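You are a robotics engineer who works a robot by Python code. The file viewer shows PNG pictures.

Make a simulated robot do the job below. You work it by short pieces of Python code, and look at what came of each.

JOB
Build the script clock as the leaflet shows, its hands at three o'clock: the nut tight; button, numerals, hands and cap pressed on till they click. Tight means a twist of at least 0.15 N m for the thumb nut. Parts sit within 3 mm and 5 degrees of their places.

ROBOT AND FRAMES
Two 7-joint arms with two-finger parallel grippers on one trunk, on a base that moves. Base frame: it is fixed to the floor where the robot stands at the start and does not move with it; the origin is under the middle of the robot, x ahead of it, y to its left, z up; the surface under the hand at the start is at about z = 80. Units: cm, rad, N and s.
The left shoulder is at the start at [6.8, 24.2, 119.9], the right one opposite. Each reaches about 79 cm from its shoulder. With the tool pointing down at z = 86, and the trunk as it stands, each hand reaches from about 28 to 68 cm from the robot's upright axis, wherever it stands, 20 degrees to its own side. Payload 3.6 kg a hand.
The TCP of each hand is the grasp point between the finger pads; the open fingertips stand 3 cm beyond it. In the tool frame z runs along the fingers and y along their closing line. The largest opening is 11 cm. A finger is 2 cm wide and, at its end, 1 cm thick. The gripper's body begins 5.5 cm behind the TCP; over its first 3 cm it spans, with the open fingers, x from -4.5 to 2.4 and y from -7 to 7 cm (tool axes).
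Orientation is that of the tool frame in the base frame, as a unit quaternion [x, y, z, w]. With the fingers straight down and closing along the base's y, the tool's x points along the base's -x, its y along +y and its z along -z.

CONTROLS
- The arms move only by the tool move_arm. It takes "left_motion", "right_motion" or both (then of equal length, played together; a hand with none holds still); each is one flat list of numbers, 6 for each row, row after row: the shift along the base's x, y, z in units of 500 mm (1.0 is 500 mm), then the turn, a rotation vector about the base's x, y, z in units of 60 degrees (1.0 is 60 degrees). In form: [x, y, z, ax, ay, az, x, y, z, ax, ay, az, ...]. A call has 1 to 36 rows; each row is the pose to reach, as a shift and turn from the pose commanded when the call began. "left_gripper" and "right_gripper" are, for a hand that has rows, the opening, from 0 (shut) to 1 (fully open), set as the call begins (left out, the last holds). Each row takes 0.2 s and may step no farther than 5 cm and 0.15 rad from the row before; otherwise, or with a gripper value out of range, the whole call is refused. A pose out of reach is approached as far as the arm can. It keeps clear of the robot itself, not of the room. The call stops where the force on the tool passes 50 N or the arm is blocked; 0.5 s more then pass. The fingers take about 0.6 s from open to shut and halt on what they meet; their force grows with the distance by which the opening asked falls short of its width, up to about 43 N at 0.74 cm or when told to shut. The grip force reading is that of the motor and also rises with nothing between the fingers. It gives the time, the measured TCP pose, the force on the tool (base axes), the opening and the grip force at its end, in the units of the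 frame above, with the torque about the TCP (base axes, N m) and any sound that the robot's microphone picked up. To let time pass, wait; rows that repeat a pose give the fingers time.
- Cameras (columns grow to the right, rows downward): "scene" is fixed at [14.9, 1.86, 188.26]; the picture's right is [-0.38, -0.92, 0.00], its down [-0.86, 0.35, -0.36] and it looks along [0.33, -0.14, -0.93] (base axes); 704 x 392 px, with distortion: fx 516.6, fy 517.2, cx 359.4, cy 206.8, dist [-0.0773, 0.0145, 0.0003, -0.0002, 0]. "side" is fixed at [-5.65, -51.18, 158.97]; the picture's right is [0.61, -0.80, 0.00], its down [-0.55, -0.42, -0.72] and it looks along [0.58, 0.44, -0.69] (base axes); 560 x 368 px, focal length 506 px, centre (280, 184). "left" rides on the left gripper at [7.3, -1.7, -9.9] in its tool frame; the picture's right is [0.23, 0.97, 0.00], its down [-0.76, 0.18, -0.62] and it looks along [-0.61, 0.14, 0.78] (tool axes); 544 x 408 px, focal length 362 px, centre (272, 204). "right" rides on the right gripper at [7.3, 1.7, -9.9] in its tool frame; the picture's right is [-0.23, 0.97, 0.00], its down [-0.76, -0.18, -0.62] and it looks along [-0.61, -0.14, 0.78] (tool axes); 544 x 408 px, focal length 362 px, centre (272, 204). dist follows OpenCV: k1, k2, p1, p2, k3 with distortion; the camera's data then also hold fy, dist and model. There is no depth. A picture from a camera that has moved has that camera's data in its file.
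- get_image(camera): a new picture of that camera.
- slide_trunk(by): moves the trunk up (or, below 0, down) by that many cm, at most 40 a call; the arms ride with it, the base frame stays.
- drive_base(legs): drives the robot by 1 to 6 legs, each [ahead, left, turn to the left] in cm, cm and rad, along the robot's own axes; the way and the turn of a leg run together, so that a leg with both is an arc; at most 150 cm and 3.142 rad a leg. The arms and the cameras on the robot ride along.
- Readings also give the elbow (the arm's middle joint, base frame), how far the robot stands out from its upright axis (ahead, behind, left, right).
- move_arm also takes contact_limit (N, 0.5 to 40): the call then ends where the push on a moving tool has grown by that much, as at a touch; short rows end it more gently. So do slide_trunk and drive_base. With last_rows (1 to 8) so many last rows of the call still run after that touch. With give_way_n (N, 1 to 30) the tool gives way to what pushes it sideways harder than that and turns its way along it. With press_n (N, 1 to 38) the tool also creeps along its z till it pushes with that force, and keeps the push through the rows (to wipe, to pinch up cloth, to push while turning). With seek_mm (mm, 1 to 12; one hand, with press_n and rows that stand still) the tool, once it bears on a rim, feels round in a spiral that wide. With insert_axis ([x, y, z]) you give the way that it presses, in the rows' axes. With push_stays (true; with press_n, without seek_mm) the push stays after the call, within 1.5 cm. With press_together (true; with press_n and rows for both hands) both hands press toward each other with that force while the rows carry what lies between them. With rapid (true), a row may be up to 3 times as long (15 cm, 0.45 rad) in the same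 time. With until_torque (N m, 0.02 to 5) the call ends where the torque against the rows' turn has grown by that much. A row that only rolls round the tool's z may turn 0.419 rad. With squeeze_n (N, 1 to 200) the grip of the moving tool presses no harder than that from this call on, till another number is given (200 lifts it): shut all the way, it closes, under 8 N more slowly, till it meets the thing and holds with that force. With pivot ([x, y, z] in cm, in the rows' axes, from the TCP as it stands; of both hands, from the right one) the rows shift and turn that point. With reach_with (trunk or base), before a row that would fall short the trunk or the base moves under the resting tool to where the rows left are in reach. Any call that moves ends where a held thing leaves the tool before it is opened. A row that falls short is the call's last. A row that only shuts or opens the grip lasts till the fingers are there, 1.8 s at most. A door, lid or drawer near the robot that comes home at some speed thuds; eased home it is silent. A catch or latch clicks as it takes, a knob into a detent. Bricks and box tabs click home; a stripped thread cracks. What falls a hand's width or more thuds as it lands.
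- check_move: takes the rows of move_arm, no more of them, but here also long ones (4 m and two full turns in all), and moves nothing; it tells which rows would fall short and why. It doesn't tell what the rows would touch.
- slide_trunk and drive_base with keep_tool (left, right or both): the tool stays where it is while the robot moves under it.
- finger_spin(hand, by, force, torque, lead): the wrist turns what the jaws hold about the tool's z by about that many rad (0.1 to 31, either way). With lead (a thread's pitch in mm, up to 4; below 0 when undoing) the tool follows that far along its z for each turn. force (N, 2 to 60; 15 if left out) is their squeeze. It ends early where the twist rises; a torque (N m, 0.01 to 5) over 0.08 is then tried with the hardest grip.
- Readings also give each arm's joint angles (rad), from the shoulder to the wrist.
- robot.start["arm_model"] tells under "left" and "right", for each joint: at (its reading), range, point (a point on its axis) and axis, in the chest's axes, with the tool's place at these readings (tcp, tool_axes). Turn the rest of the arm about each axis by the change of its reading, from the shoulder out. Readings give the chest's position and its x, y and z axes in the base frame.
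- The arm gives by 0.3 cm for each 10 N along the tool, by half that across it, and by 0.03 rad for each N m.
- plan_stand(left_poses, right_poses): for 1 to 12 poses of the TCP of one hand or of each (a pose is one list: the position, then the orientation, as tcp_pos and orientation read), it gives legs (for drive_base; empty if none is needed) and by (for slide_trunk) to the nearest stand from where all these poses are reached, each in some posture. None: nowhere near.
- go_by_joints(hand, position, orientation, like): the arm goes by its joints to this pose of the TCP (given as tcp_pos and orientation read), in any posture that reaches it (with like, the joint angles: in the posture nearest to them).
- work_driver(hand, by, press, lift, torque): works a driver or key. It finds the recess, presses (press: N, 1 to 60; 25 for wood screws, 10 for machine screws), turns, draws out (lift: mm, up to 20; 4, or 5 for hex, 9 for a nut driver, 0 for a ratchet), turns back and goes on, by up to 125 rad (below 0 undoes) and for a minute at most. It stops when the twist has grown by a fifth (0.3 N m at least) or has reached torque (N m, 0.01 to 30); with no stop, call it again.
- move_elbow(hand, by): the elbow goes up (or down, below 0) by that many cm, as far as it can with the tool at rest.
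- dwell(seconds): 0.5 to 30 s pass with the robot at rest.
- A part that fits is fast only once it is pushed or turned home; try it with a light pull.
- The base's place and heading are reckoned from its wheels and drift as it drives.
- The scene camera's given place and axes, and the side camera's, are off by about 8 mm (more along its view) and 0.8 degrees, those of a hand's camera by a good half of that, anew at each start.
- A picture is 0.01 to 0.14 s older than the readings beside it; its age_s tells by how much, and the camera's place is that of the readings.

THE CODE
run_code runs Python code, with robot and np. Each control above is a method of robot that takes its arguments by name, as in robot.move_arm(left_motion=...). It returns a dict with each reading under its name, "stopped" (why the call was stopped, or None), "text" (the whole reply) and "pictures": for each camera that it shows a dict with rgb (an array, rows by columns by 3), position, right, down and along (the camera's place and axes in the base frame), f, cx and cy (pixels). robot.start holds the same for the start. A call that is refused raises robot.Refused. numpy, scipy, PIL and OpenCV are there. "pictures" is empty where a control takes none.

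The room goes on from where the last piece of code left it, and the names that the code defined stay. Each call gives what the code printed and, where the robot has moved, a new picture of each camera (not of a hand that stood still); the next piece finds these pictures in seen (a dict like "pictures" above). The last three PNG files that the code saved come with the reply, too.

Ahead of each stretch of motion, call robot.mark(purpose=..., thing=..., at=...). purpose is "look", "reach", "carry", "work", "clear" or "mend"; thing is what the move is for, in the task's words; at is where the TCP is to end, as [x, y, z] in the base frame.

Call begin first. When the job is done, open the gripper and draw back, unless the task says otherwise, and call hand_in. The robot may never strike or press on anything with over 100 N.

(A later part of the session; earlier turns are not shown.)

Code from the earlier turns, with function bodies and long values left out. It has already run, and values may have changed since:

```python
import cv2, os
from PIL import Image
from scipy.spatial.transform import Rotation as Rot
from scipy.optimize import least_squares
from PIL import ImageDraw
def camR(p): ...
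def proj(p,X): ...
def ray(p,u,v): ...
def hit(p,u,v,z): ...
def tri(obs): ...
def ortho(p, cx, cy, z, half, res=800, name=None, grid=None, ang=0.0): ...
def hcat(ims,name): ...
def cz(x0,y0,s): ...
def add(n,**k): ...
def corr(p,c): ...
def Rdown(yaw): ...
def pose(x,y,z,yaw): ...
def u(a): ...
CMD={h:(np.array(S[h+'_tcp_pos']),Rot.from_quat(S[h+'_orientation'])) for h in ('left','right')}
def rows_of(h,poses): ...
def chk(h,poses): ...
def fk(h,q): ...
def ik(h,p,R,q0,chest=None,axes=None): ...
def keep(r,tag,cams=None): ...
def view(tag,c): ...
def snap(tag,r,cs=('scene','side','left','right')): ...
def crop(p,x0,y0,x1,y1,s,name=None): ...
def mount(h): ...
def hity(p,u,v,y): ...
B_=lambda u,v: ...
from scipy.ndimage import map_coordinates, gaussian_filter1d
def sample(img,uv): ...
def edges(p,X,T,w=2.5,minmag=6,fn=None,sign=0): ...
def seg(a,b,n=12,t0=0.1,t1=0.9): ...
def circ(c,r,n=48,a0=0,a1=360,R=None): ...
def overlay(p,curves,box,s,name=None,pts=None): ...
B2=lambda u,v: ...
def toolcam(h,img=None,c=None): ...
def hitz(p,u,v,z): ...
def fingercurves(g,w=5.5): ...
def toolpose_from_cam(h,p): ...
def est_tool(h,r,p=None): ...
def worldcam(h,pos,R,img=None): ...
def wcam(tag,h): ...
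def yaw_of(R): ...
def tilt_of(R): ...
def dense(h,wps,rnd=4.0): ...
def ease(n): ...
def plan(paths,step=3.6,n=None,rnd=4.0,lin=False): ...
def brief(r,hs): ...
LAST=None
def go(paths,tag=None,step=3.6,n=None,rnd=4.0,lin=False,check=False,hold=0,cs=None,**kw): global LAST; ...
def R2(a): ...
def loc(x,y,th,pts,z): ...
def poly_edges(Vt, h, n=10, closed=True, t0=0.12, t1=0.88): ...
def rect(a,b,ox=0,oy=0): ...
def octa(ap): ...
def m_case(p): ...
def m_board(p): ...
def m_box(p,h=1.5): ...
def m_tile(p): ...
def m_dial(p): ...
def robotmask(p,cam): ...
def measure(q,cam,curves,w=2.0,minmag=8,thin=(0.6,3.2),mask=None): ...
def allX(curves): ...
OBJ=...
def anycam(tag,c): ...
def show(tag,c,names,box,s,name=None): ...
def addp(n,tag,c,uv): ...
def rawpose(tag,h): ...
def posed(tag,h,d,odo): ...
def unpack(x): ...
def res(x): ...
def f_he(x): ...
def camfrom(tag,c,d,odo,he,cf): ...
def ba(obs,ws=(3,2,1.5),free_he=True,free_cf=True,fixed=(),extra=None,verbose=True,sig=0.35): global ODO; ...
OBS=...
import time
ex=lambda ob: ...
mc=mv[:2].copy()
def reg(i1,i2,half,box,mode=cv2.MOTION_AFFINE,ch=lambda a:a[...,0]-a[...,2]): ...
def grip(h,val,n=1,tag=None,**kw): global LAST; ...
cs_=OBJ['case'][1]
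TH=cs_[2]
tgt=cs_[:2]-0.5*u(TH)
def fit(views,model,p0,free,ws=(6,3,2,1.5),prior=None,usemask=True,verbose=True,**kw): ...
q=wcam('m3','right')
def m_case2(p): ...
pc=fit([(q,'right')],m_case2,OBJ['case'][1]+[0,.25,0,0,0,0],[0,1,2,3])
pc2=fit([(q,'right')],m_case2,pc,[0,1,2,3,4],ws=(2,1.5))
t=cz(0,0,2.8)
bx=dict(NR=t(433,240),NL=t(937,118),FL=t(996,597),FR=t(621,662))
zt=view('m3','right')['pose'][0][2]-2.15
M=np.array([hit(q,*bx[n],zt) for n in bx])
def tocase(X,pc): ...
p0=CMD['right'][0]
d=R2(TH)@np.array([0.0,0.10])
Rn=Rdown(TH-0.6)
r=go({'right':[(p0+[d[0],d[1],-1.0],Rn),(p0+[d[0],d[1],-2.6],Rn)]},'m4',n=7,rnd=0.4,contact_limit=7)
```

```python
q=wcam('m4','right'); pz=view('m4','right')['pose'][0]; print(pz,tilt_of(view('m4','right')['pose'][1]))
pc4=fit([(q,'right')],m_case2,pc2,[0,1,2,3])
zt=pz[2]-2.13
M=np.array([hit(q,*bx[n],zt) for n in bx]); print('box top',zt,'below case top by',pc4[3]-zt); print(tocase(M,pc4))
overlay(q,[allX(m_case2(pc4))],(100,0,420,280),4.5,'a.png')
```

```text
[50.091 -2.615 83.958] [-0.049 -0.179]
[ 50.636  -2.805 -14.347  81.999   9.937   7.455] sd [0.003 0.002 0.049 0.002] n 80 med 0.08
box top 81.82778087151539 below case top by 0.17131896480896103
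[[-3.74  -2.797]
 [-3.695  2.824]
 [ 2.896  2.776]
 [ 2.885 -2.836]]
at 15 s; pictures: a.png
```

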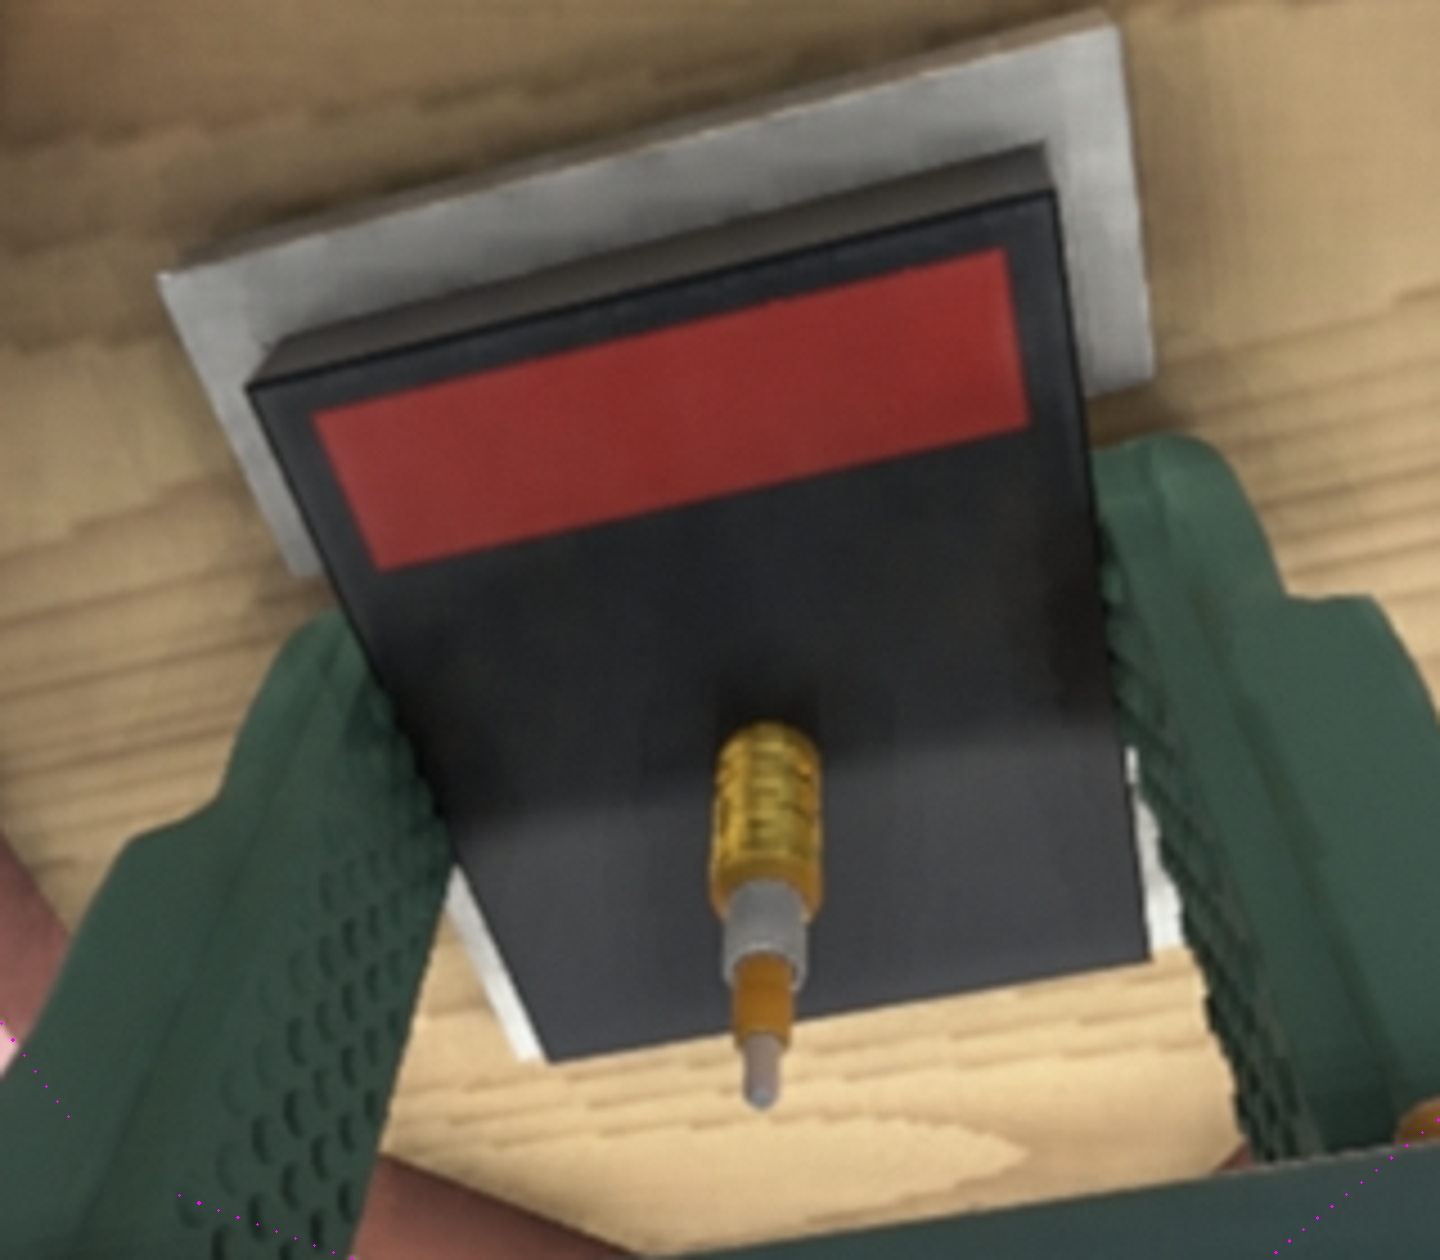

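```python
p0=CMD['right'][0]
robot.mark(purpose='clear',thing='movement',at=[float(p0[0]),float(p0[1]),91.5])
r=grip('right',0.68)
r=go({'right':[((p0[0],p0[1],91.5),CMD['right'][1])]},'m5',step=2.6,right_gripper=1.0)
show('m5','right',['case'],(0,0,544,320),2.8,'a.png')
```

```text
t=15.9 stopped=None
 right: pos [49.89, -2.57, 83.72] cmd [50.06 -2.62 83.7 ] yaw -15.1 tilt [-0.  -0.2] F [0.9, 0.0, 0.3] M [0.0, 0.0, 0.0] w 7.53 gf 0.0 q [1.381, 0.468, -1.717, 1.758, 1.703, -1.611, 2.091]
 right joints allow a turn about the tool's z of: [0.873, -5.061]
t=17.2 stopped=None
 right: pos [49.99, -2.62, 91.5] cmd [50.06 -2.62 91.5 ] yaw -15.1 tilt [-0.1 -0.1] F [-0.5, -0.3, -0.2] M [-0.03, -0.04, 0.0] w 10.98 gf 0.0 q [1.553, 0.499, -1.693, 1.869, 1.909, -1.716, 2.176]
 right joints allow a turn about the tool's z of: [0.873, -5.585]
at 17 s; pictures: scene, right, side, a.png
```

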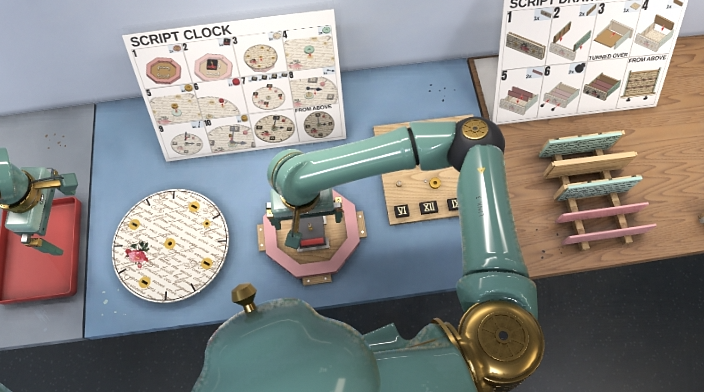

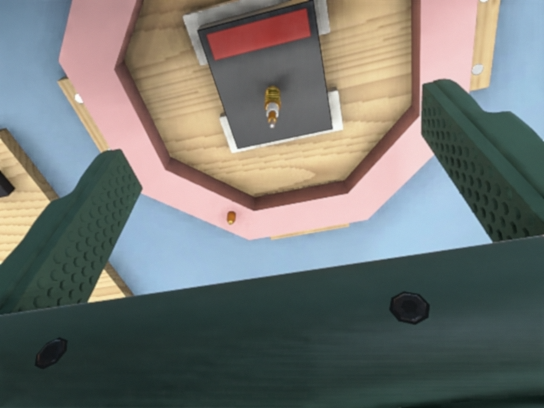

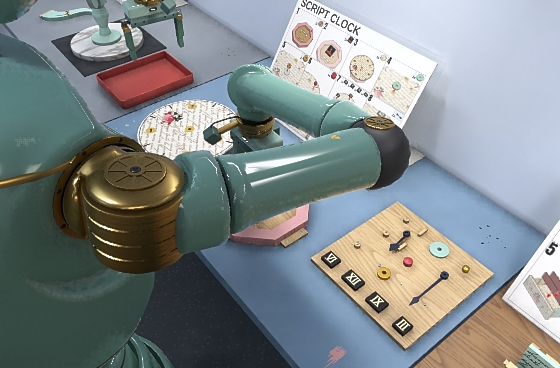

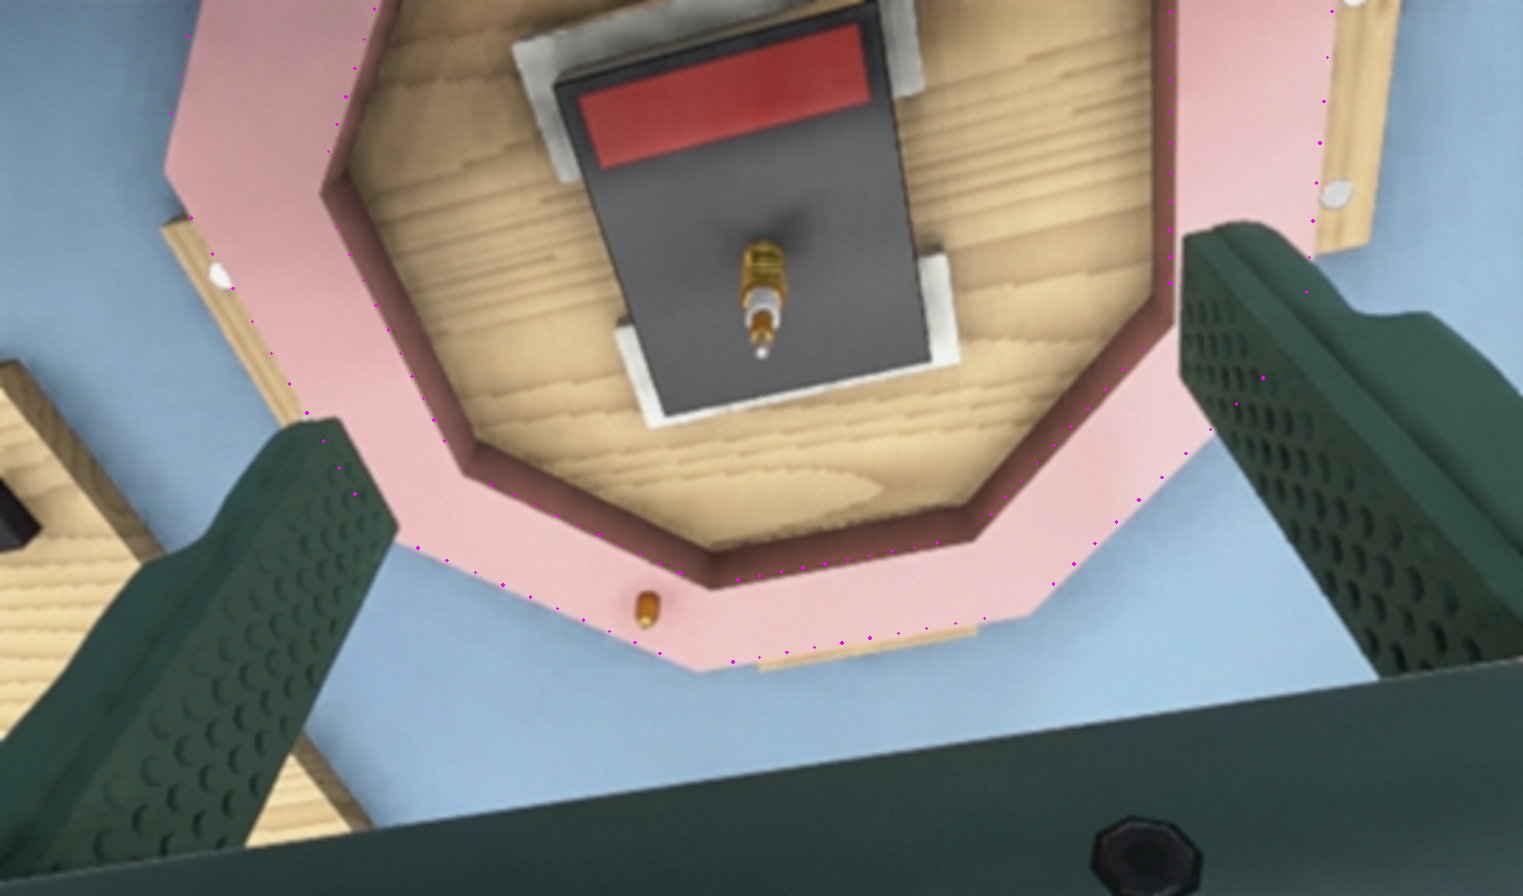

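```python
def rawpose(tag,h):
    v=view(tag,h)
    if 'raw' not in v:
        p,R=est_tool(h,v['r'],v['p'])
        if 'cmd' in v and np.linalg.norm(v['r'][h+'_contact_force'])<1.6 and not v['r']['stopped']: p=(2*p+v['cmd'][0])/3
        v['raw']=(p,R)
    return v['raw']
def wcam(tag,h):
    v=view(tag,h)
    if 'pose' not in v: v['pose']=rawpose(tag,h)
    return worldcam(h,*v['pose'],v['p']['rgb'])
OBJ['case'][0]=m_case2
OBJ['mov2']=[m_box,np.array([50.17,-2.70,-14.6,81.78,3.3,2.8])]
for t_,pcx in(('m3',pc2),('m4',pc4)):
    view(t_,'right')['d']=np.r_[OBJ['case'][1][[0,1,3]]-pcx[[0,1,3]]+view(t_,'right')['pose'][0]-rawpose(t_,'right')[0],0,0,0]
pc5=fit([(wcam('m5','right'),'right')],m_case2,pc2,[0,1,2,3]); view('m5','right')['d']=np.r_[OBJ['case'][1][[0,1,3]]-pc5[[0,1,3]],0,0,0]
OBS.update({('m3','right'):['case'],('m4','right'):['case'],('m5','right'):['case']}); OBS['m1','right']=['board','IX','XII','III']; OBS['m1','scene']=['case','dial']
t0=time.time(); ba(OBS,ws=(2,1.5),extra=ex); print(time.time()-t0)
def vplane(q,c,z0,z1,half,ppc=150,grid=0.2):
    d=q['position'][:2]-np.array(c[:2]); d/=np.linalg.norm(d); t=np.array([-d[1],d[0]])
    a=np.arange(-half,half,1/ppc)+.5/ppc; z=np.arange(z1,z0,-1/ppc)-.5/ppc; Z,A_=np.meshgrid(z,a,indexing='ij')
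    X=np.stack([c[0]+A_*t[0],c[1]+A_*t[1],Z],-1); uv=(proj(q,X)-.5).astype(np.float32)
    im=Image.fromarray(cv2.remap(q['rgb'],uv[...,0],uv[...,1],cv2.INTER_CUBIC)); dr=ImageDraw.Draw(im,'RGBA')
    for g_ in np.arange(np.ceil(z0/grid),np.floor(z1/grid)+1)*grid: y=(z1-g_)*ppc; dr.line([(0,y),(im.width,y)],fill=(0,255,255,60)); dr.text((1,y-10),f'{g_:.1f}',fill=(255,0,255,255))
    for g_ in np.arange(-np.floor(half/grid),np.floor(half/grid)+1)*grid: x=(g_+half)*ppc; dr.line([(x,0),(x,im.height)],fill=(0,255,255,140 if abs(g_)<1e-6 else 60))
    return im
cs_=OBJ['case'][1]; q5=wcam('m5','right'); q4=wcam('m4','right'); t=cz(0,0,2.8)
pm=fit([(q5,'right')],lambda p:m_box(p,1.2),OBJ['mov2'][1],[0,1,2,3],ws=(4,2,1.5)); print(tocase(pm[:2],cs_),pm[2]-cs_[2],cs_[3]-pm[3])
pg=cs_[:2]+8.7*u(cs_[2]-32)
hcat([vplane(q4,cs_,80.8,86.4,1.0),vplane(q5,cs_,80.8,86.4,1.0),vplane(wcam('m3','right'),pg,80.8,86.4,1.0),vplane(q5,pg,80.8,86.4,1.0),vplane(anycam('start','side'),pg,80.8,86.4,1.0)],'a.png')
```

```text
[ 50.607  -2.798 -14.367  82.051   9.937   7.455] sd [0.003 0.002 0.056 0.003] n 237 med 0.11
case [ 50.607  -2.817 -14.333  81.962   9.969   7.465] +- [0.035 0.029 0.065 0.041]
dial [ 58.552  26.006 -49.497  82.821  12.509   9.36    1.165   8.696 -32.024   0.266   1.186] +- [0.059 0.045 0.078 0.057]
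board [ 54.229 -33.633 -14.413  80.87   12.212  11.969] +- [0.048 0.042 0.067 0.054]
VI [ 47.026 -22.471 -14.48   81.588   1.391   1.483] +- [2.052 0.532 0.463 0.048]
XII [ 45.666 -28.301 -14.06   81.593   1.265   1.87 ] +- [0.039 0.038 0.308 0.047]
IX [ 44.167 -34.143 -14.445  81.594   1.261   1.7  ] +- [0.042 0.043 0.325 0.048]
III [ 42.676 -39.935 -14.635  81.594   1.264   1.302] +- [0.044 0.046 0.399 0.048]
start/le/case:384,0.12 | start/le/dial:91,0.10 | start/le/board:1,0.09 | start/le/VI:24,0.09 | start/le/XII:24,0.08 | start/ri/board:60,0.09 | start/ri/VI:24,0.07 | start/ri/XII:24,0.05 | start/ri/IX:24,0.06 | start/ri/III:36,0.07 | start/si/case:352,0.07 | start/si/board:42,0.04 | start/si/dial:119,0.15 | start/si/VI:24,0.06 | start/si/XII:24,0.06 | start/si/IX:24,0.06 | start/si/III:24,0.07 | start/sc/board:72,0.09 | start/sc/VI:36,0.20 | start/sc/XII:36,0.24 | start/sc/IX:24,0.06 | start/sc/III:24,0.07 | drv/le/case:249,0.10 | drv/le/dial:118,0.10 | drv/le/board:4,0.04 | drv/ri/board:62,0.07 | drv/ri/case:24,0.03 | m1/ri/board:18,0.07 | m1/ri/IX:36,0.05 | m1/ri/XII:33,0.09 | m1/ri/III:26,0.05 | m1/sc/case:213,0.08 | m1/sc/dial:171,0.09 | m1/le/dial:2,0.15 | m3/ri/case:157,0.13 | m4/ri/case:79,0.06 | m5/ri/case:238,0.07
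('start', 'left') [-0.03 -0.07  0.06] [-0.05  0.02  0.02]; ('start', 'right') [0.03 0.06 0.  ] [ 0.09  0.03 -0.06]; ('drv', 'left') [ 0.07 -0.01  0.03] [-0.02  0.04  0.04]; ('drv', 'right') [-0.01 -0.01 -0.01] [-0.01  0.   -0.02]; ('m1', 'right') [0.1  0.02 0.02] [ 0.04 -0.04 -0.05]; ('m1', 'left') [0.02 0.09 0.01] [ 0.04 -0.01 -0.01]; ('m3', 'right') [-0.06 -0.07 -0.03] [ 0.04 -0.06 -0.05]; ('m4', 'right') [-0.04 -0.01 -0.02] [-0.01 -0.01 -0.01]; ('m5', 'right') [-0.06  0.   -0.05] [0.03 0.03 0.03]; 
HE change [0.0057, -0.0085, -0.0012, -0.0009, -0.0003, 0.0009, -0.0071, -0.0082, 0.0002, -0.0006, 0.0004, -0.0006]
35.972936153411865
[ 50.132  -2.671 -14.572  81.911   3.3     2.8  ] sd [0.005 0.004 0.096 0.016] n 47 med 0.08
[-0.496  0.024] -0.23878322205500346 0.050483991260762195
at 17 s; pictures: a.png
```

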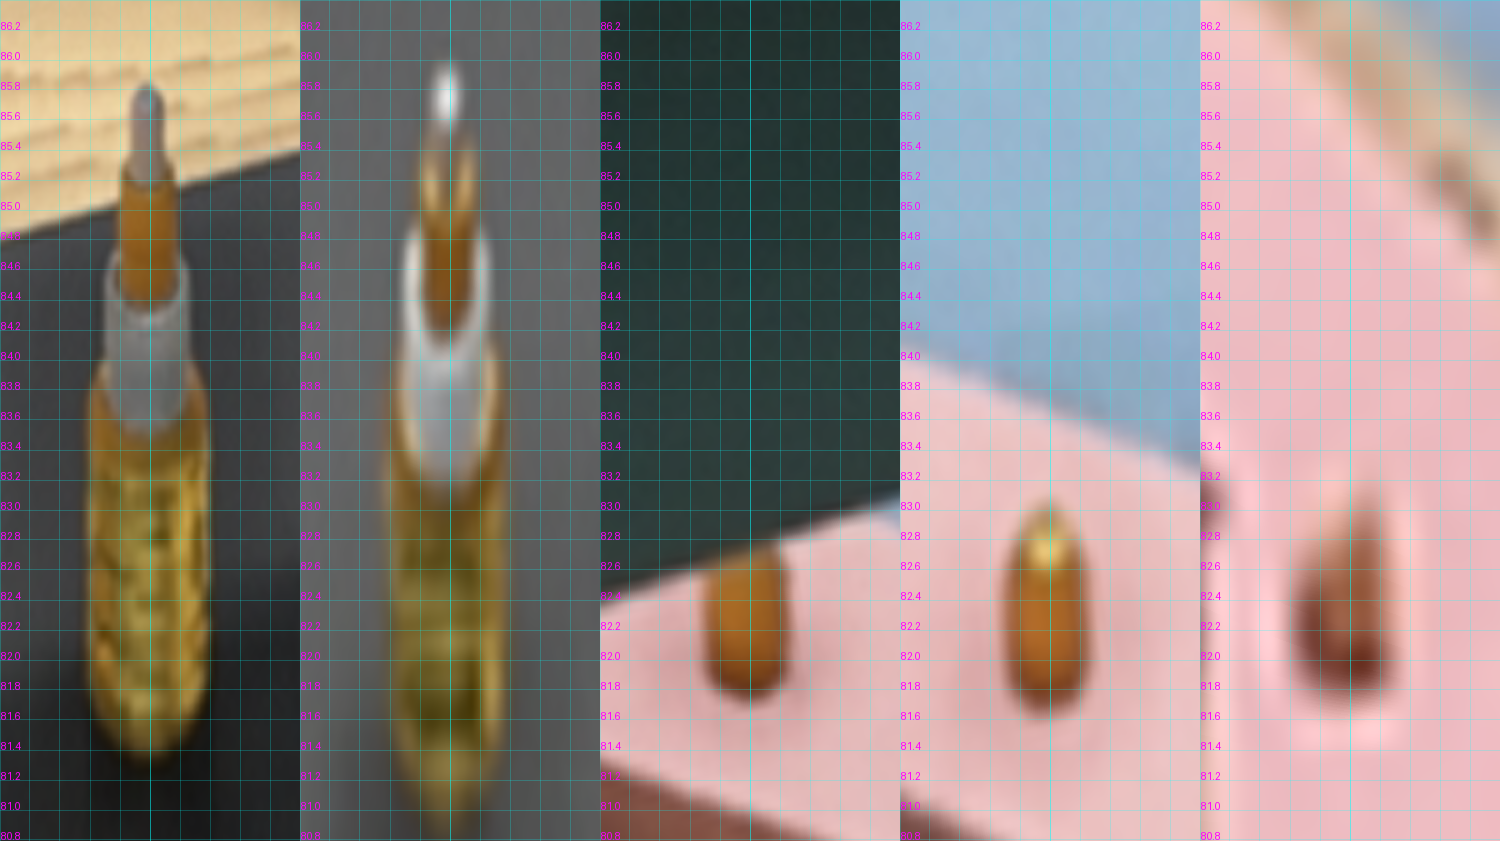

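```python
Dl=OBJ['dial'][1]; D=Dl[:2].copy(); phi=68
pr=D-12.85*u(phi); pl=D+12.85*u(phi); zg=84.55
robot.mark(purpose='reach',thing='dial',at=[*map(float,pr),zg])
r=go({'right':[((*(pr-0.6*u(phi)),92.5),Rdown(phi)),((*pr,87.5),Rdown(phi)),((*pr,zg),Rdown(phi))],'left':[((*(pl+0.6*u(phi)),92.5),Rdown(phi)),((*pr*0+pl,87.5),Rdown(phi)),((*pl,zg),Rdown(phi))]},'d1',check=True,rnd=3,step=3.4)
hcat([show('d1','right',['dial'],(0,0,544,330),1.7),show('d1','left',['dial'],(0,0,544,330),1.7)],'a.png')
```

```text
t=22.3 stopped=None
 right: pos [53.69, 14.15, 84.76] cmd [53.74 14.09 84.55] yaw 68.0 tilt [-0.2  0. ] F [0.0, 0.2, 0.8] M [-0.01, 0.02, 0.01] w 10.98 gf 0.0 q [1.3, -0.084, -1.534, 1.154, 1.724, -1.775, 0.611]
 left: pos [63.44, 38.03, 84.58] cmd [63.37 37.92 84.55] yaw 68.0 tilt [-0.  -0.2] F [-1.0, 0.4, 0.0] M [0.0, 0.03, 0.0] w 11.02 gf 0.0 q [1.593, 0.689, -1.944, 1.211, -1.864, 1.325, -1.806]
 left joints allow a turn about the tool's z of: [1.222, -5.236]
 right joints allow a turn about the tool's z of: [2.443, -3.491]
at 22 s; pictures: scene, right, left, side, a.png
```

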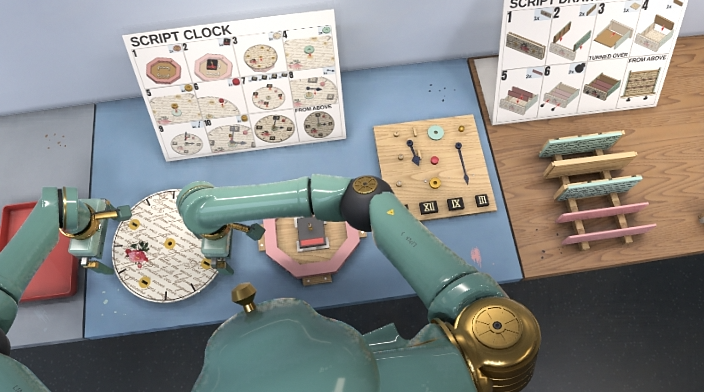

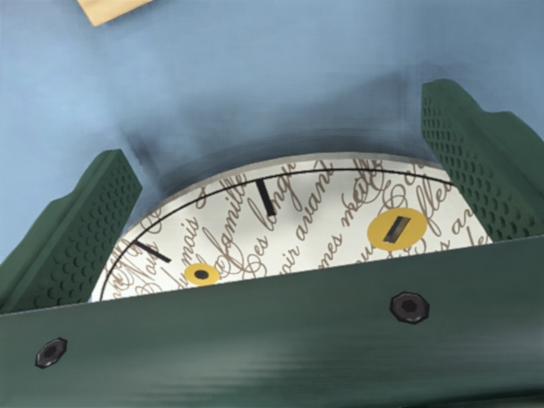

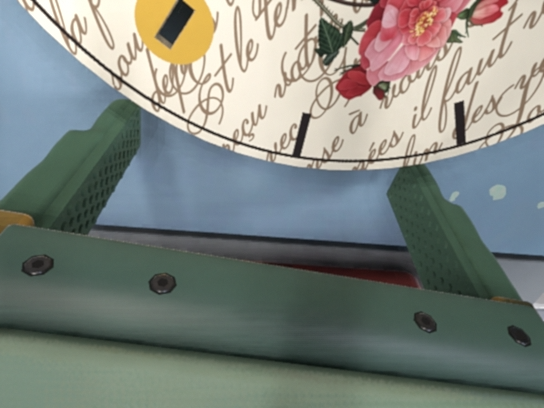

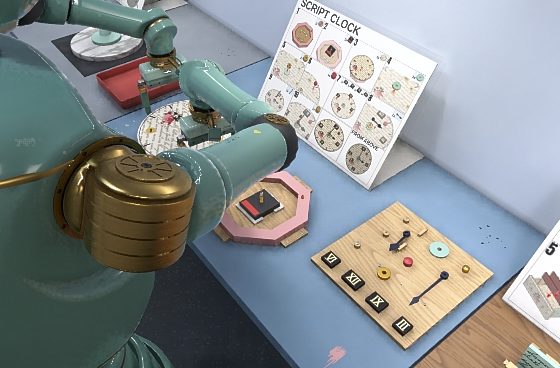

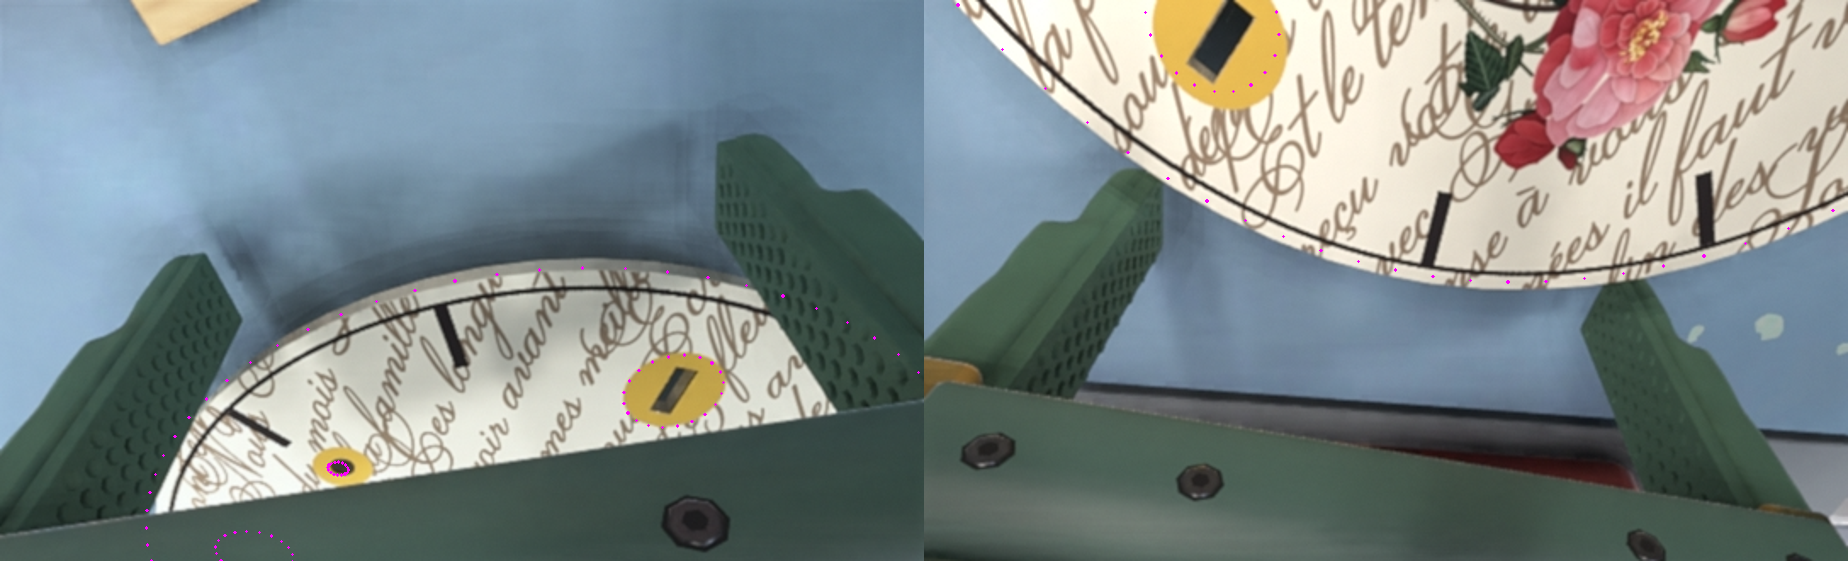

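```python
qr=wcam('d1','right'); ql=wcam('d1','left')
yel=lambda pr_:(pr_[...,0]*0.5+pr_[...,1]*0.5-pr_[...,2])
def measure(q,cam,curves,w=2.0,minmag=8,thin=(0.6,3.2),mask=None):
    out=[]
    for c in curves:
        X,T,h=c[:3]; kw=dict(c[3]) if len(c)>3 else {}; mm_=kw.pop('minmag',minmag)
        uv,n,ok,mag=edges(q,X,T,w,mm_,**kw)
        if h:
            N=np.c_[T[:,1],-T[:,0],0*T[:,0]]; vis=((q['position']-X)*N).sum(1)>0
            wd=np.abs(((proj(q,X-[0,0,h])-proj(q,X))*n).sum(1)); ok&=~(vis&(wd>thin[0])&(wd<thin[1]))
        if mask is not None:
            iu=np.clip(uv.astype(int),0,[mask.shape[1]-1,mask.shape[0]-1]); ok&=~mask[iu[:,1],iu[:,0]]
        ok&=((X-q['position'])@camR(q)[2])>1
        out.append((uv,n,ok))
    return [np.concatenate([o[k] for o in out]) for k in range(3)]
def m_dial2(p):
    x,y,th,z,r,rs,ry,rp,ap,ry2,rc=p[:11]
    Rt=Rot.from_rotvec(np.radians([p[11],p[12],0])).as_matrix() if len(p)>11 else np.eye(3)
    c0=np.array([x,y,z]); at=lambda rr,a:c0+Rt@np.r_[rr*u(th+a),0]
    out=[(*circ(c0,r,240,R=Rt),0.4)]; Y=dict(fn=yel)
    for k in range(4): out.append((*circ(at(rs,90*k),ry,40,R=Rt),0,Y))
    out.append((*circ(at(rp,ap),ry2,30,R=Rt),0,Y)); out.append((*circ(c0,rc,30,R=Rt),0,Y))
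    return out
pd0=OBJ['dial'][1].copy(); pd0[9]=0.82; pd0=np.r_[pd0,0,0]
pdr=fit([(qr,'right')],m_dial2,pd0,[0,1,2,3],ws=(5,3,2,1.5))
pdl=fit([(ql,'left')],m_dial2,pd0+np.r_[0.05,0.15,np.zeros(11)],[0,1,2,3],ws=(8,5,3,2,1.5))
print(view('d1','right')['pose'][0],view('d1','left')['pose'][0])
c=pdr[:2]+9.0*u(pdr[2]-61)
hcat([ortho(qr,*c,pdr[3],6,900,None,0.5,np.radians(pdr[2])),ortho(ql,*(pdl[:2]+9.36*u(pdl[2]+90)),pdl[3],1.5,600,None,0.2,np.radians(pdl[2]))],'a.png')
hcat([overlay(qr,[allX(m_dial2(pdr))],(60,120,500,320),2.2),overlay(ql,[allX(m_dial2(pdl))],(0,0,440,200),2.2)],'b.png')
hcat([ortho(qr,*(pdr[:2]+9.36*u(pdr[2]-90)),pdr[3],1.5,600,None,0.2,np.radians(pdr[2])),ortho(qr,*(pdr[:2]+8.7*u(pdr[2]-32)),pdr[3],1.5,600,None,0.2,np.radians(pdr[2])),ortho(anycam('m1','scene'),*D,82.82,1.5,600,None,0.2,np.radians(pdr[2]))],'c.png')
```

```text
[ 58.536  26.197 -49.268  82.65   12.509   9.36    1.165   8.696 -32.024   0.82    1.186   0.      0.   ] sd [0.009 0.006 0.057 0.01 ] n 93 med 0.24
[ 58.832  26.27  -47.683  82.285  12.509   9.36    1.165   8.696 -32.024   0.82    1.186   0.      0.   ] sd [0.006 0.019 0.095 0.024] n 49 med 0.38
[53.685 14.135 84.674] [63.436 37.991 84.58 ]
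at 22 s; pictures: a.png, b.png, c.png
```

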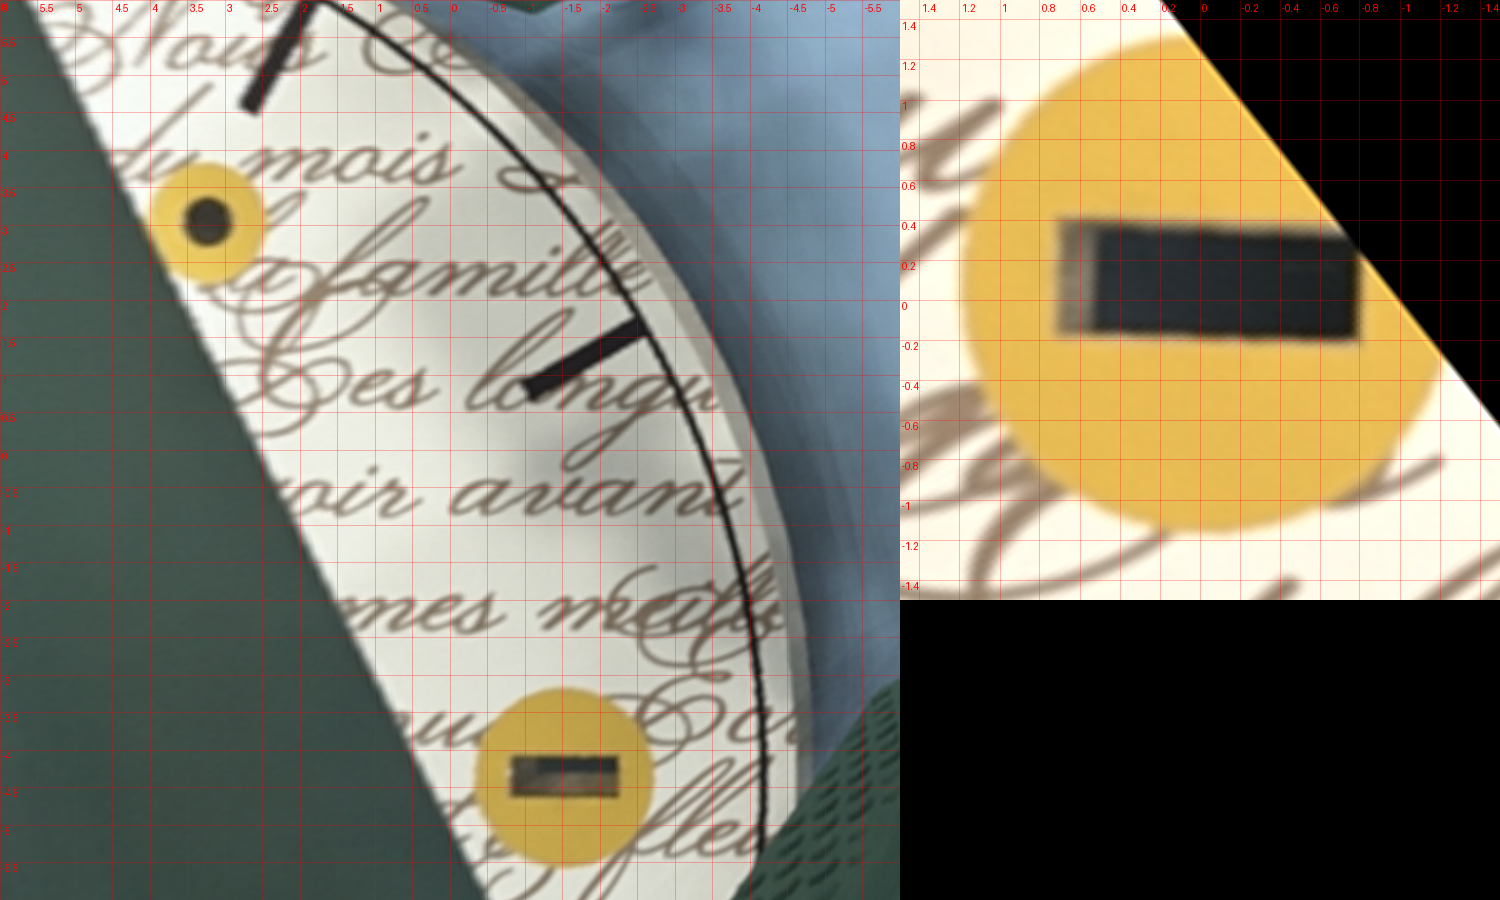

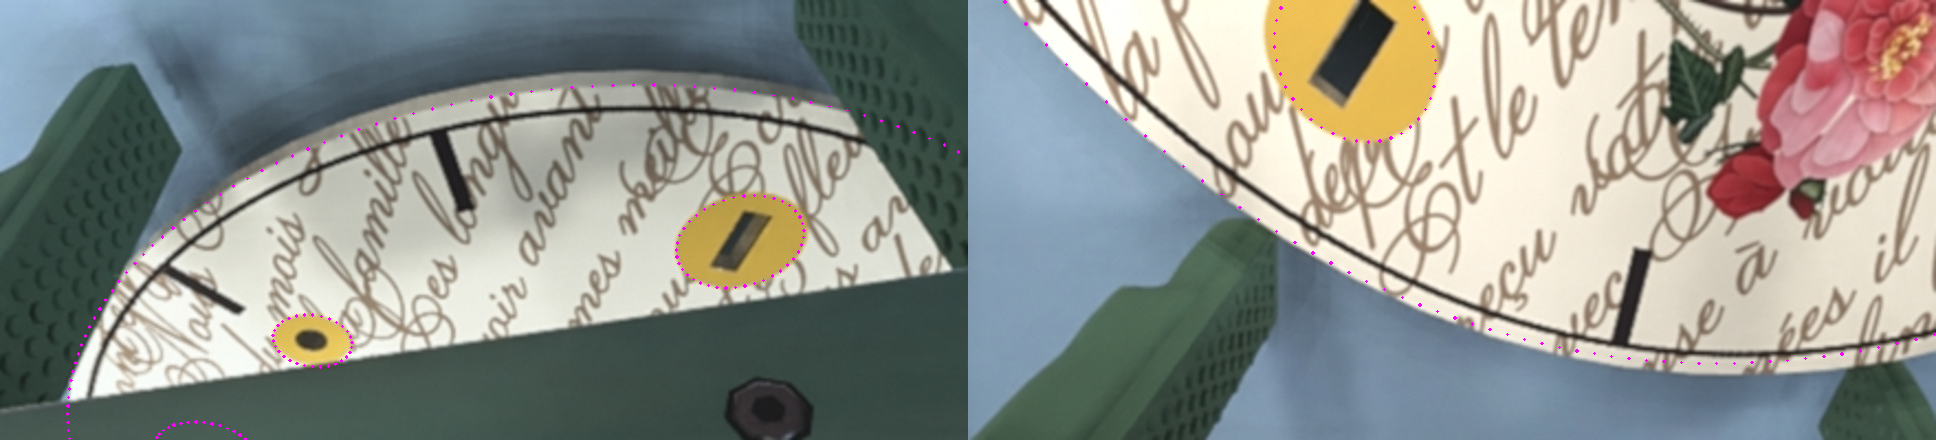

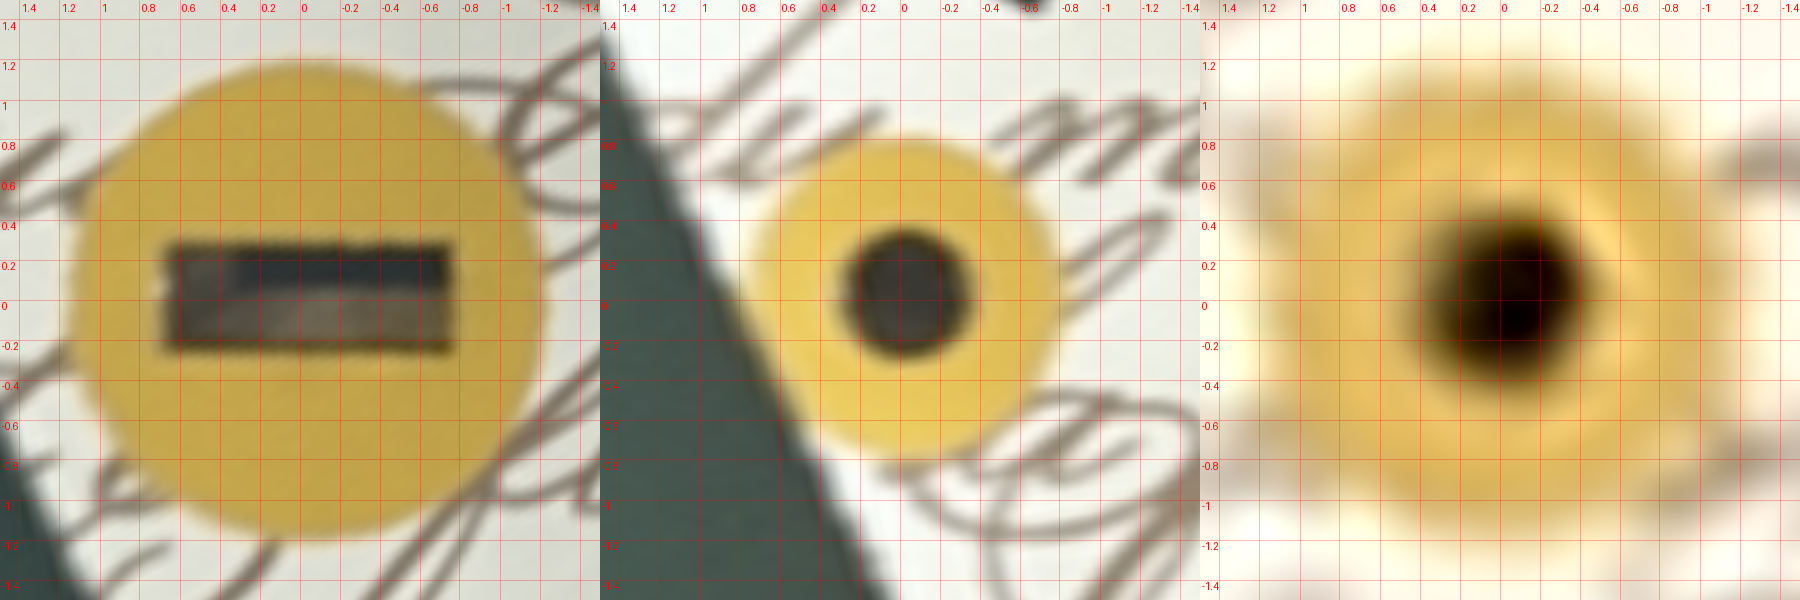

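```python
_edges0=edges
def edges(p,X,T,w=2.5,minmag=6,fn=None,sign=0,ridge=False):
    if not ridge: return _edges0(p,X,T,w,minmag,fn,sign)
    uv=proj(p,X); t=proj(p,X+0.01*T)-uv; t/=np.linalg.norm(t,axis=1)[:,None]; n=np.c_[t[:,1],-t[:,0]]
    W_=w+ridge; s=np.arange(-W_,W_+.01,0.1); prof=0
    for k in (-0.7,0,0.7): prof=prof+sample(p['rgb'],uv[:,None,:]+s[None,:,None]*n[:,None,:]+k*t[:,None,:])/3
    d=gaussian_filter1d(prof[...,0] if fn is None else fn(prof),3,axis=1); d2=d.copy(); d2[:,np.abs(s)>w]=999; i=d2.argmin(1); off=np.zeros(len(i)); mag=off.copy()
    k=int(ridge*10)
    for j,ii in enumerate(i):
        sl=slice(max(ii-k,0),ii+k+1); seg_=d[j,sl]; bg=min(seg_[0],seg_[-1]); mag[j]=bg-d[j,ii]
        ww=np.clip((bg+d[j,ii])/2-seg_,0,None); off[j]=(ww*s[sl]).sum()/max(ww.sum(),1e-9)
    H,W=p['rgb'].shape[:2]
    ok=(mag>minmag)&(np.abs(s[i])<w-0.15)&(uv[:,0]>5)&(uv[:,0]<W-5)&(uv[:,1]>5)&(uv[:,1]<H-5)
    return uv+off[:,None]*n,n,ok,mag
blu=lambda a:a[...,2]-a[...,0]
def dial_model(campos,near=True,rim=True):
    def m(p):
        x,y,th,z,r,rs,ry,rp,ap,ry2,rc,ax,ay,rb,tk=p
        Rt=Rot.from_rotvec(np.radians([ax,ay,0])).as_matrix(); c0=np.array([x,y,z]); at=lambda rr,a:c0+Rt@np.r_[rr*u(th+a),0]
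        out=[]; Y=dict(fn=yel)
        if rim:
            X,T=circ(c0,r,240 if near else 120,R=Rt); N=np.c_[T[:,1],-T[:,0],0*T[:,0]]; vis=((campos-X)*N).sum(1)>0; X=X-np.outer(vis*tk,[0,0,1])
            out.append((X,T,0,dict(fn=blu,minmag=6)))
        out.append((*circ(c0,rb,300 if near else 120,R=Rt),0,dict(ridge=4 if near else 1.6,minmag=70 if near else 25)))
        for k in range(4): out.append((*circ(at(rs,90*k),ry,40 if near else 16,R=Rt),0,Y))
        out.append((*circ(at(rp,ap),ry2,30 if near else 12,R=Rt),0,Y)); out.append((*circ(c0,rc,30 if near else 16,R=Rt),0,Y))
        for a in(30,60,120,150,210,240,300,330): out.append((*seg(at(10.5,a),at(11.8,a),10 if near else 4),0,dict(ridge=8 if near else 2.2,minmag=60 if near else 40)))
        return out
    return m
def fitm(views,p0,free,ws=(6,3,2,1.5),prior=None,verbose=True,mean=None,**kw):
    """views: list of (camera, camname, model, usemask)"""
    p=np.array(p0,float); free=list(free); masks=[robotmask(v[0],v[1]) if (len(v)<4 or v[3]) else None for v in views]; mean=np.array(p0,float) if mean is None else mean
    for w in ws:
        Ms=[measure(v[0],v[1],v[2](p),w if v[1] in('left','right') else min(w,2.)*0.8,mask=m,**kw) for v,m in zip(views,masks)]
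        def f(y,raw=False):
            z=p.copy(); z[free]=y
            r=[((proj(v[0],allX(v[2](z))[ok])-uv[ok])*n[ok]).sum(1) for v,(uv,n,ok) in zip(views,Ms)]
            if raw: return r
            r=np.concatenate(r)/max(0.3,w/5); r=np.sign(r)*np.sqrt(np.log1p(r*r))
            return np.r_[r,((z-mean)/(prior if prior is not None else 5))[free]]
        s=least_squares(f,p[free],x_scale='jac'); p[free]=s.x
    r=f(s.x,True); sd=np.sqrt(np.diag(np.linalg.pinv(s.jac.T@s.jac)))
    if verbose: print(p[free],'sd',sd,[(len(a),round(float(np.median(np.abs(a))),2)) for a in r if len(a)])
    return p
PD=np.r_[pdr,12.07,0.4]; PD[9]=0.8; PD[6]=1.19; PD[10]=1.19
mR=dial_model(qr['position']); mL=dial_model(ql['position'])
a=fitm([(qr,'right',mR)],PD,[0,1,2,3,13,14],ws=(4,2,1.5))
a=fitm([(qr,'right',mR)],a,[0,1,2,3,6,9,13,14],ws=(2,1.5))
b=a.copy(); b[:4]=[58.6,26.2,-49.5,82.7]
b=fitm([(ql,'left',mL)],b,[0,1,2,3],ws=(8,6,4,2,1.5))
far=[(anycam(*k),k[1],dial_model(anycam(*k)['position'],False)) for k in[('m1','scene'),('start','side'),('drv','left'),('start','left')]]
c=a.copy(); c[:4]=OBJ['dial'][1][:4]
c=fitm(far,c,[0,1,2,3,4,5,6,7,8,13],ws=(2,1.5))
hcat([overlay(qr,[allX(mR(a))],(60,120,500,320),2.2),overlay(ql,[allX(mL(b))],(0,0,440,200),2.2)],'b.png')
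```

```text
[ 58.518  26.134 -49.408  82.683  12.022   0.407] sd [0.005 0.007 0.027 0.006 0.005 0.01 ] [(182, 0.14)]
[ 58.516  26.132 -49.401  82.685   1.188   0.788  12.021   0.407] sd [0.005 0.007 0.027 0.007 0.003 0.004 0.005 0.011] [(182, 0.15)]
[ 58.541  26.302 -49.274  82.778] sd [0.003 0.005 0.027 0.007] [(150, 0.17)]
[ 58.553  26.019 -49.448  82.79   12.508   9.365   1.173   8.672 -31.847  12.019] sd [0.007 0.007 0.026 0.012 0.004 0.007 0.005 0.015 0.103 0.005] [(342, 0.13), (223, 0.12), (268, 0.11), (224, 0.14)]
at 22 s; pictures: b.png
```

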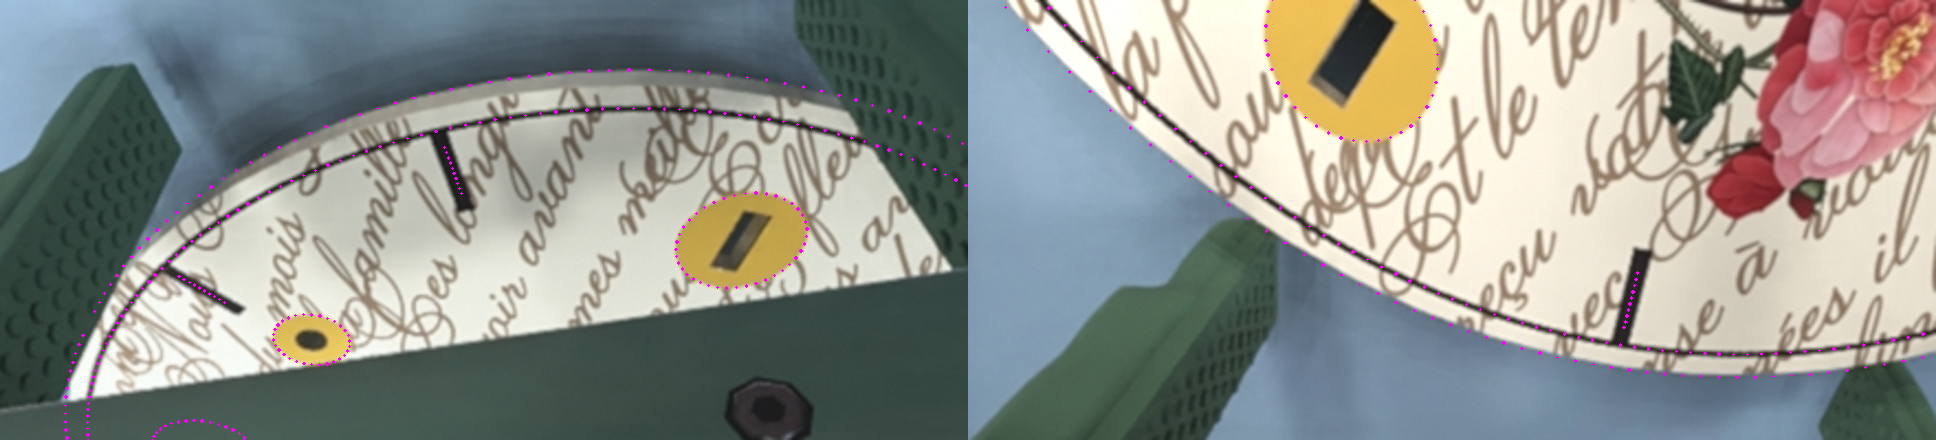

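```python
PD=a.copy(); PD[4]=12.5; PD[13]=12.02
Rp=CMD['right'][0]+np.r_[0.74*u(68),0]; Lp=CMD['left'][0]+np.r_[-0.48*u(68)+0.14*u(158),0]
robot.mark(purpose='reach',thing='dial',at=[float(v) for v in Rp])
r=go({'right':[(Rp,Rdown(68))],'left':[(Lp,Rdown(68))]},n=3)
def both(rows,mid=None,tag=None,check=False,**kw):
    """rows: list of (dx,dy,dz,yaw_deg) of the middle point"""
    global LAST
    mid=(CMD['left'][0]+CMD['right'][0])/2 if mid is None else np.array(mid)
    m=[float(v) for q_ in rows for v in (q_[0]/50,q_[1]/50,q_[2]/50,0,0,q_[3]/60)]
    piv=[float(v) for v in mid-CMD['right'][0]]
    if check:
        t=robot.check_move(left_motion=m,right_motion=m,pivot=piv)['text']; print(t)
        if 'every row' not in t: return
    r=robot.move_arm(left_motion=m,right_motion=m,pivot=piv,**kw); LAST=r
    G=Rot.from_euler('z',rows[-1][3],degrees=True)
    for h in('left','right'):
        if r['stopped']: CMD[h]=(np.array(r[h+'_tcp_pos']),Rdown(yaw_of(Rot.from_quat(r[h+'_orientation']))))
        else: CMD[h]=(mid+G.apply(CMD[h][0]-mid)+rows[-1][:3],G*CMD[h][1])
    brief(r,['right','left'])
    if tag: snap(tag,r)
    return r
robot.mark(purpose='carry',thing='dial',at=[53.4,-14.7,83.8])
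r=both([(0,0,0,0)]*5+[(0,0,z,0) for z in(0.2,0.7,1.3,1.8,2.0)],tag='d2',press_together=True,press_n=14)
```

```text
t=23.2 stopped=None
 right: pos [53.9, 14.87, 84.79] cmd [54.02 14.78 84.55] yaw 68.0 tilt [-0.2  0. ] F [0.2, 0.7, 0.1] M [-0.02, -0.04, 0.0] w 10.98 gf 0.0 q [1.3, -0.11, -1.531, 1.112, 1.721, -1.772, 0.595]
 left: pos [63.07, 37.69, 84.67] cmd [63.06 37.53 84.55] yaw 68.0 tilt [-0.  -0.2] F [-0.6, 0.3, 0.2] M [-0.02, -0.04, 0.02] w 11.02 gf 0.0 q [1.599, 0.696, -1.946, 1.237, -1.873, 1.325, -1.782]
 left joints allow a turn about the tool's z of: [1.222, -4.887]
 right joints allow a turn about the tool's z of: [2.443, -3.491]
t=25.5 stopped=None
 right: pos [54.14, 14.97, 86.54] cmd [54.02 14.78 86.55] yaw 68.1 tilt [-0.4 -0.7] F [-6.8, -12.9, -0.3] M [-0.26, 0.15, 0.11] w 10.98 gf 0.0 q [1.333, -0.122, -1.518, 1.112, 1.772, -1.822, 0.618]
 left: pos [63.13, 37.69, 86.69] cmd [63.06 37.53 86.55] yaw 68.4 tilt [0.4 0.7] F [6.2, 12.3, -0.9] M [0.22, -0.17, 0.16] w 11.02 gf 0.2 q [1.644, 0.714, -1.955, 1.286, -1.894, 1.36, -1.756]
 left joints allow a turn about the tool's z of: [1.222, -5.061]
 right joints allow a turn about the tool's z of: [2.443, -3.491]
at 26 s; pictures: scene, right, left, side
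```

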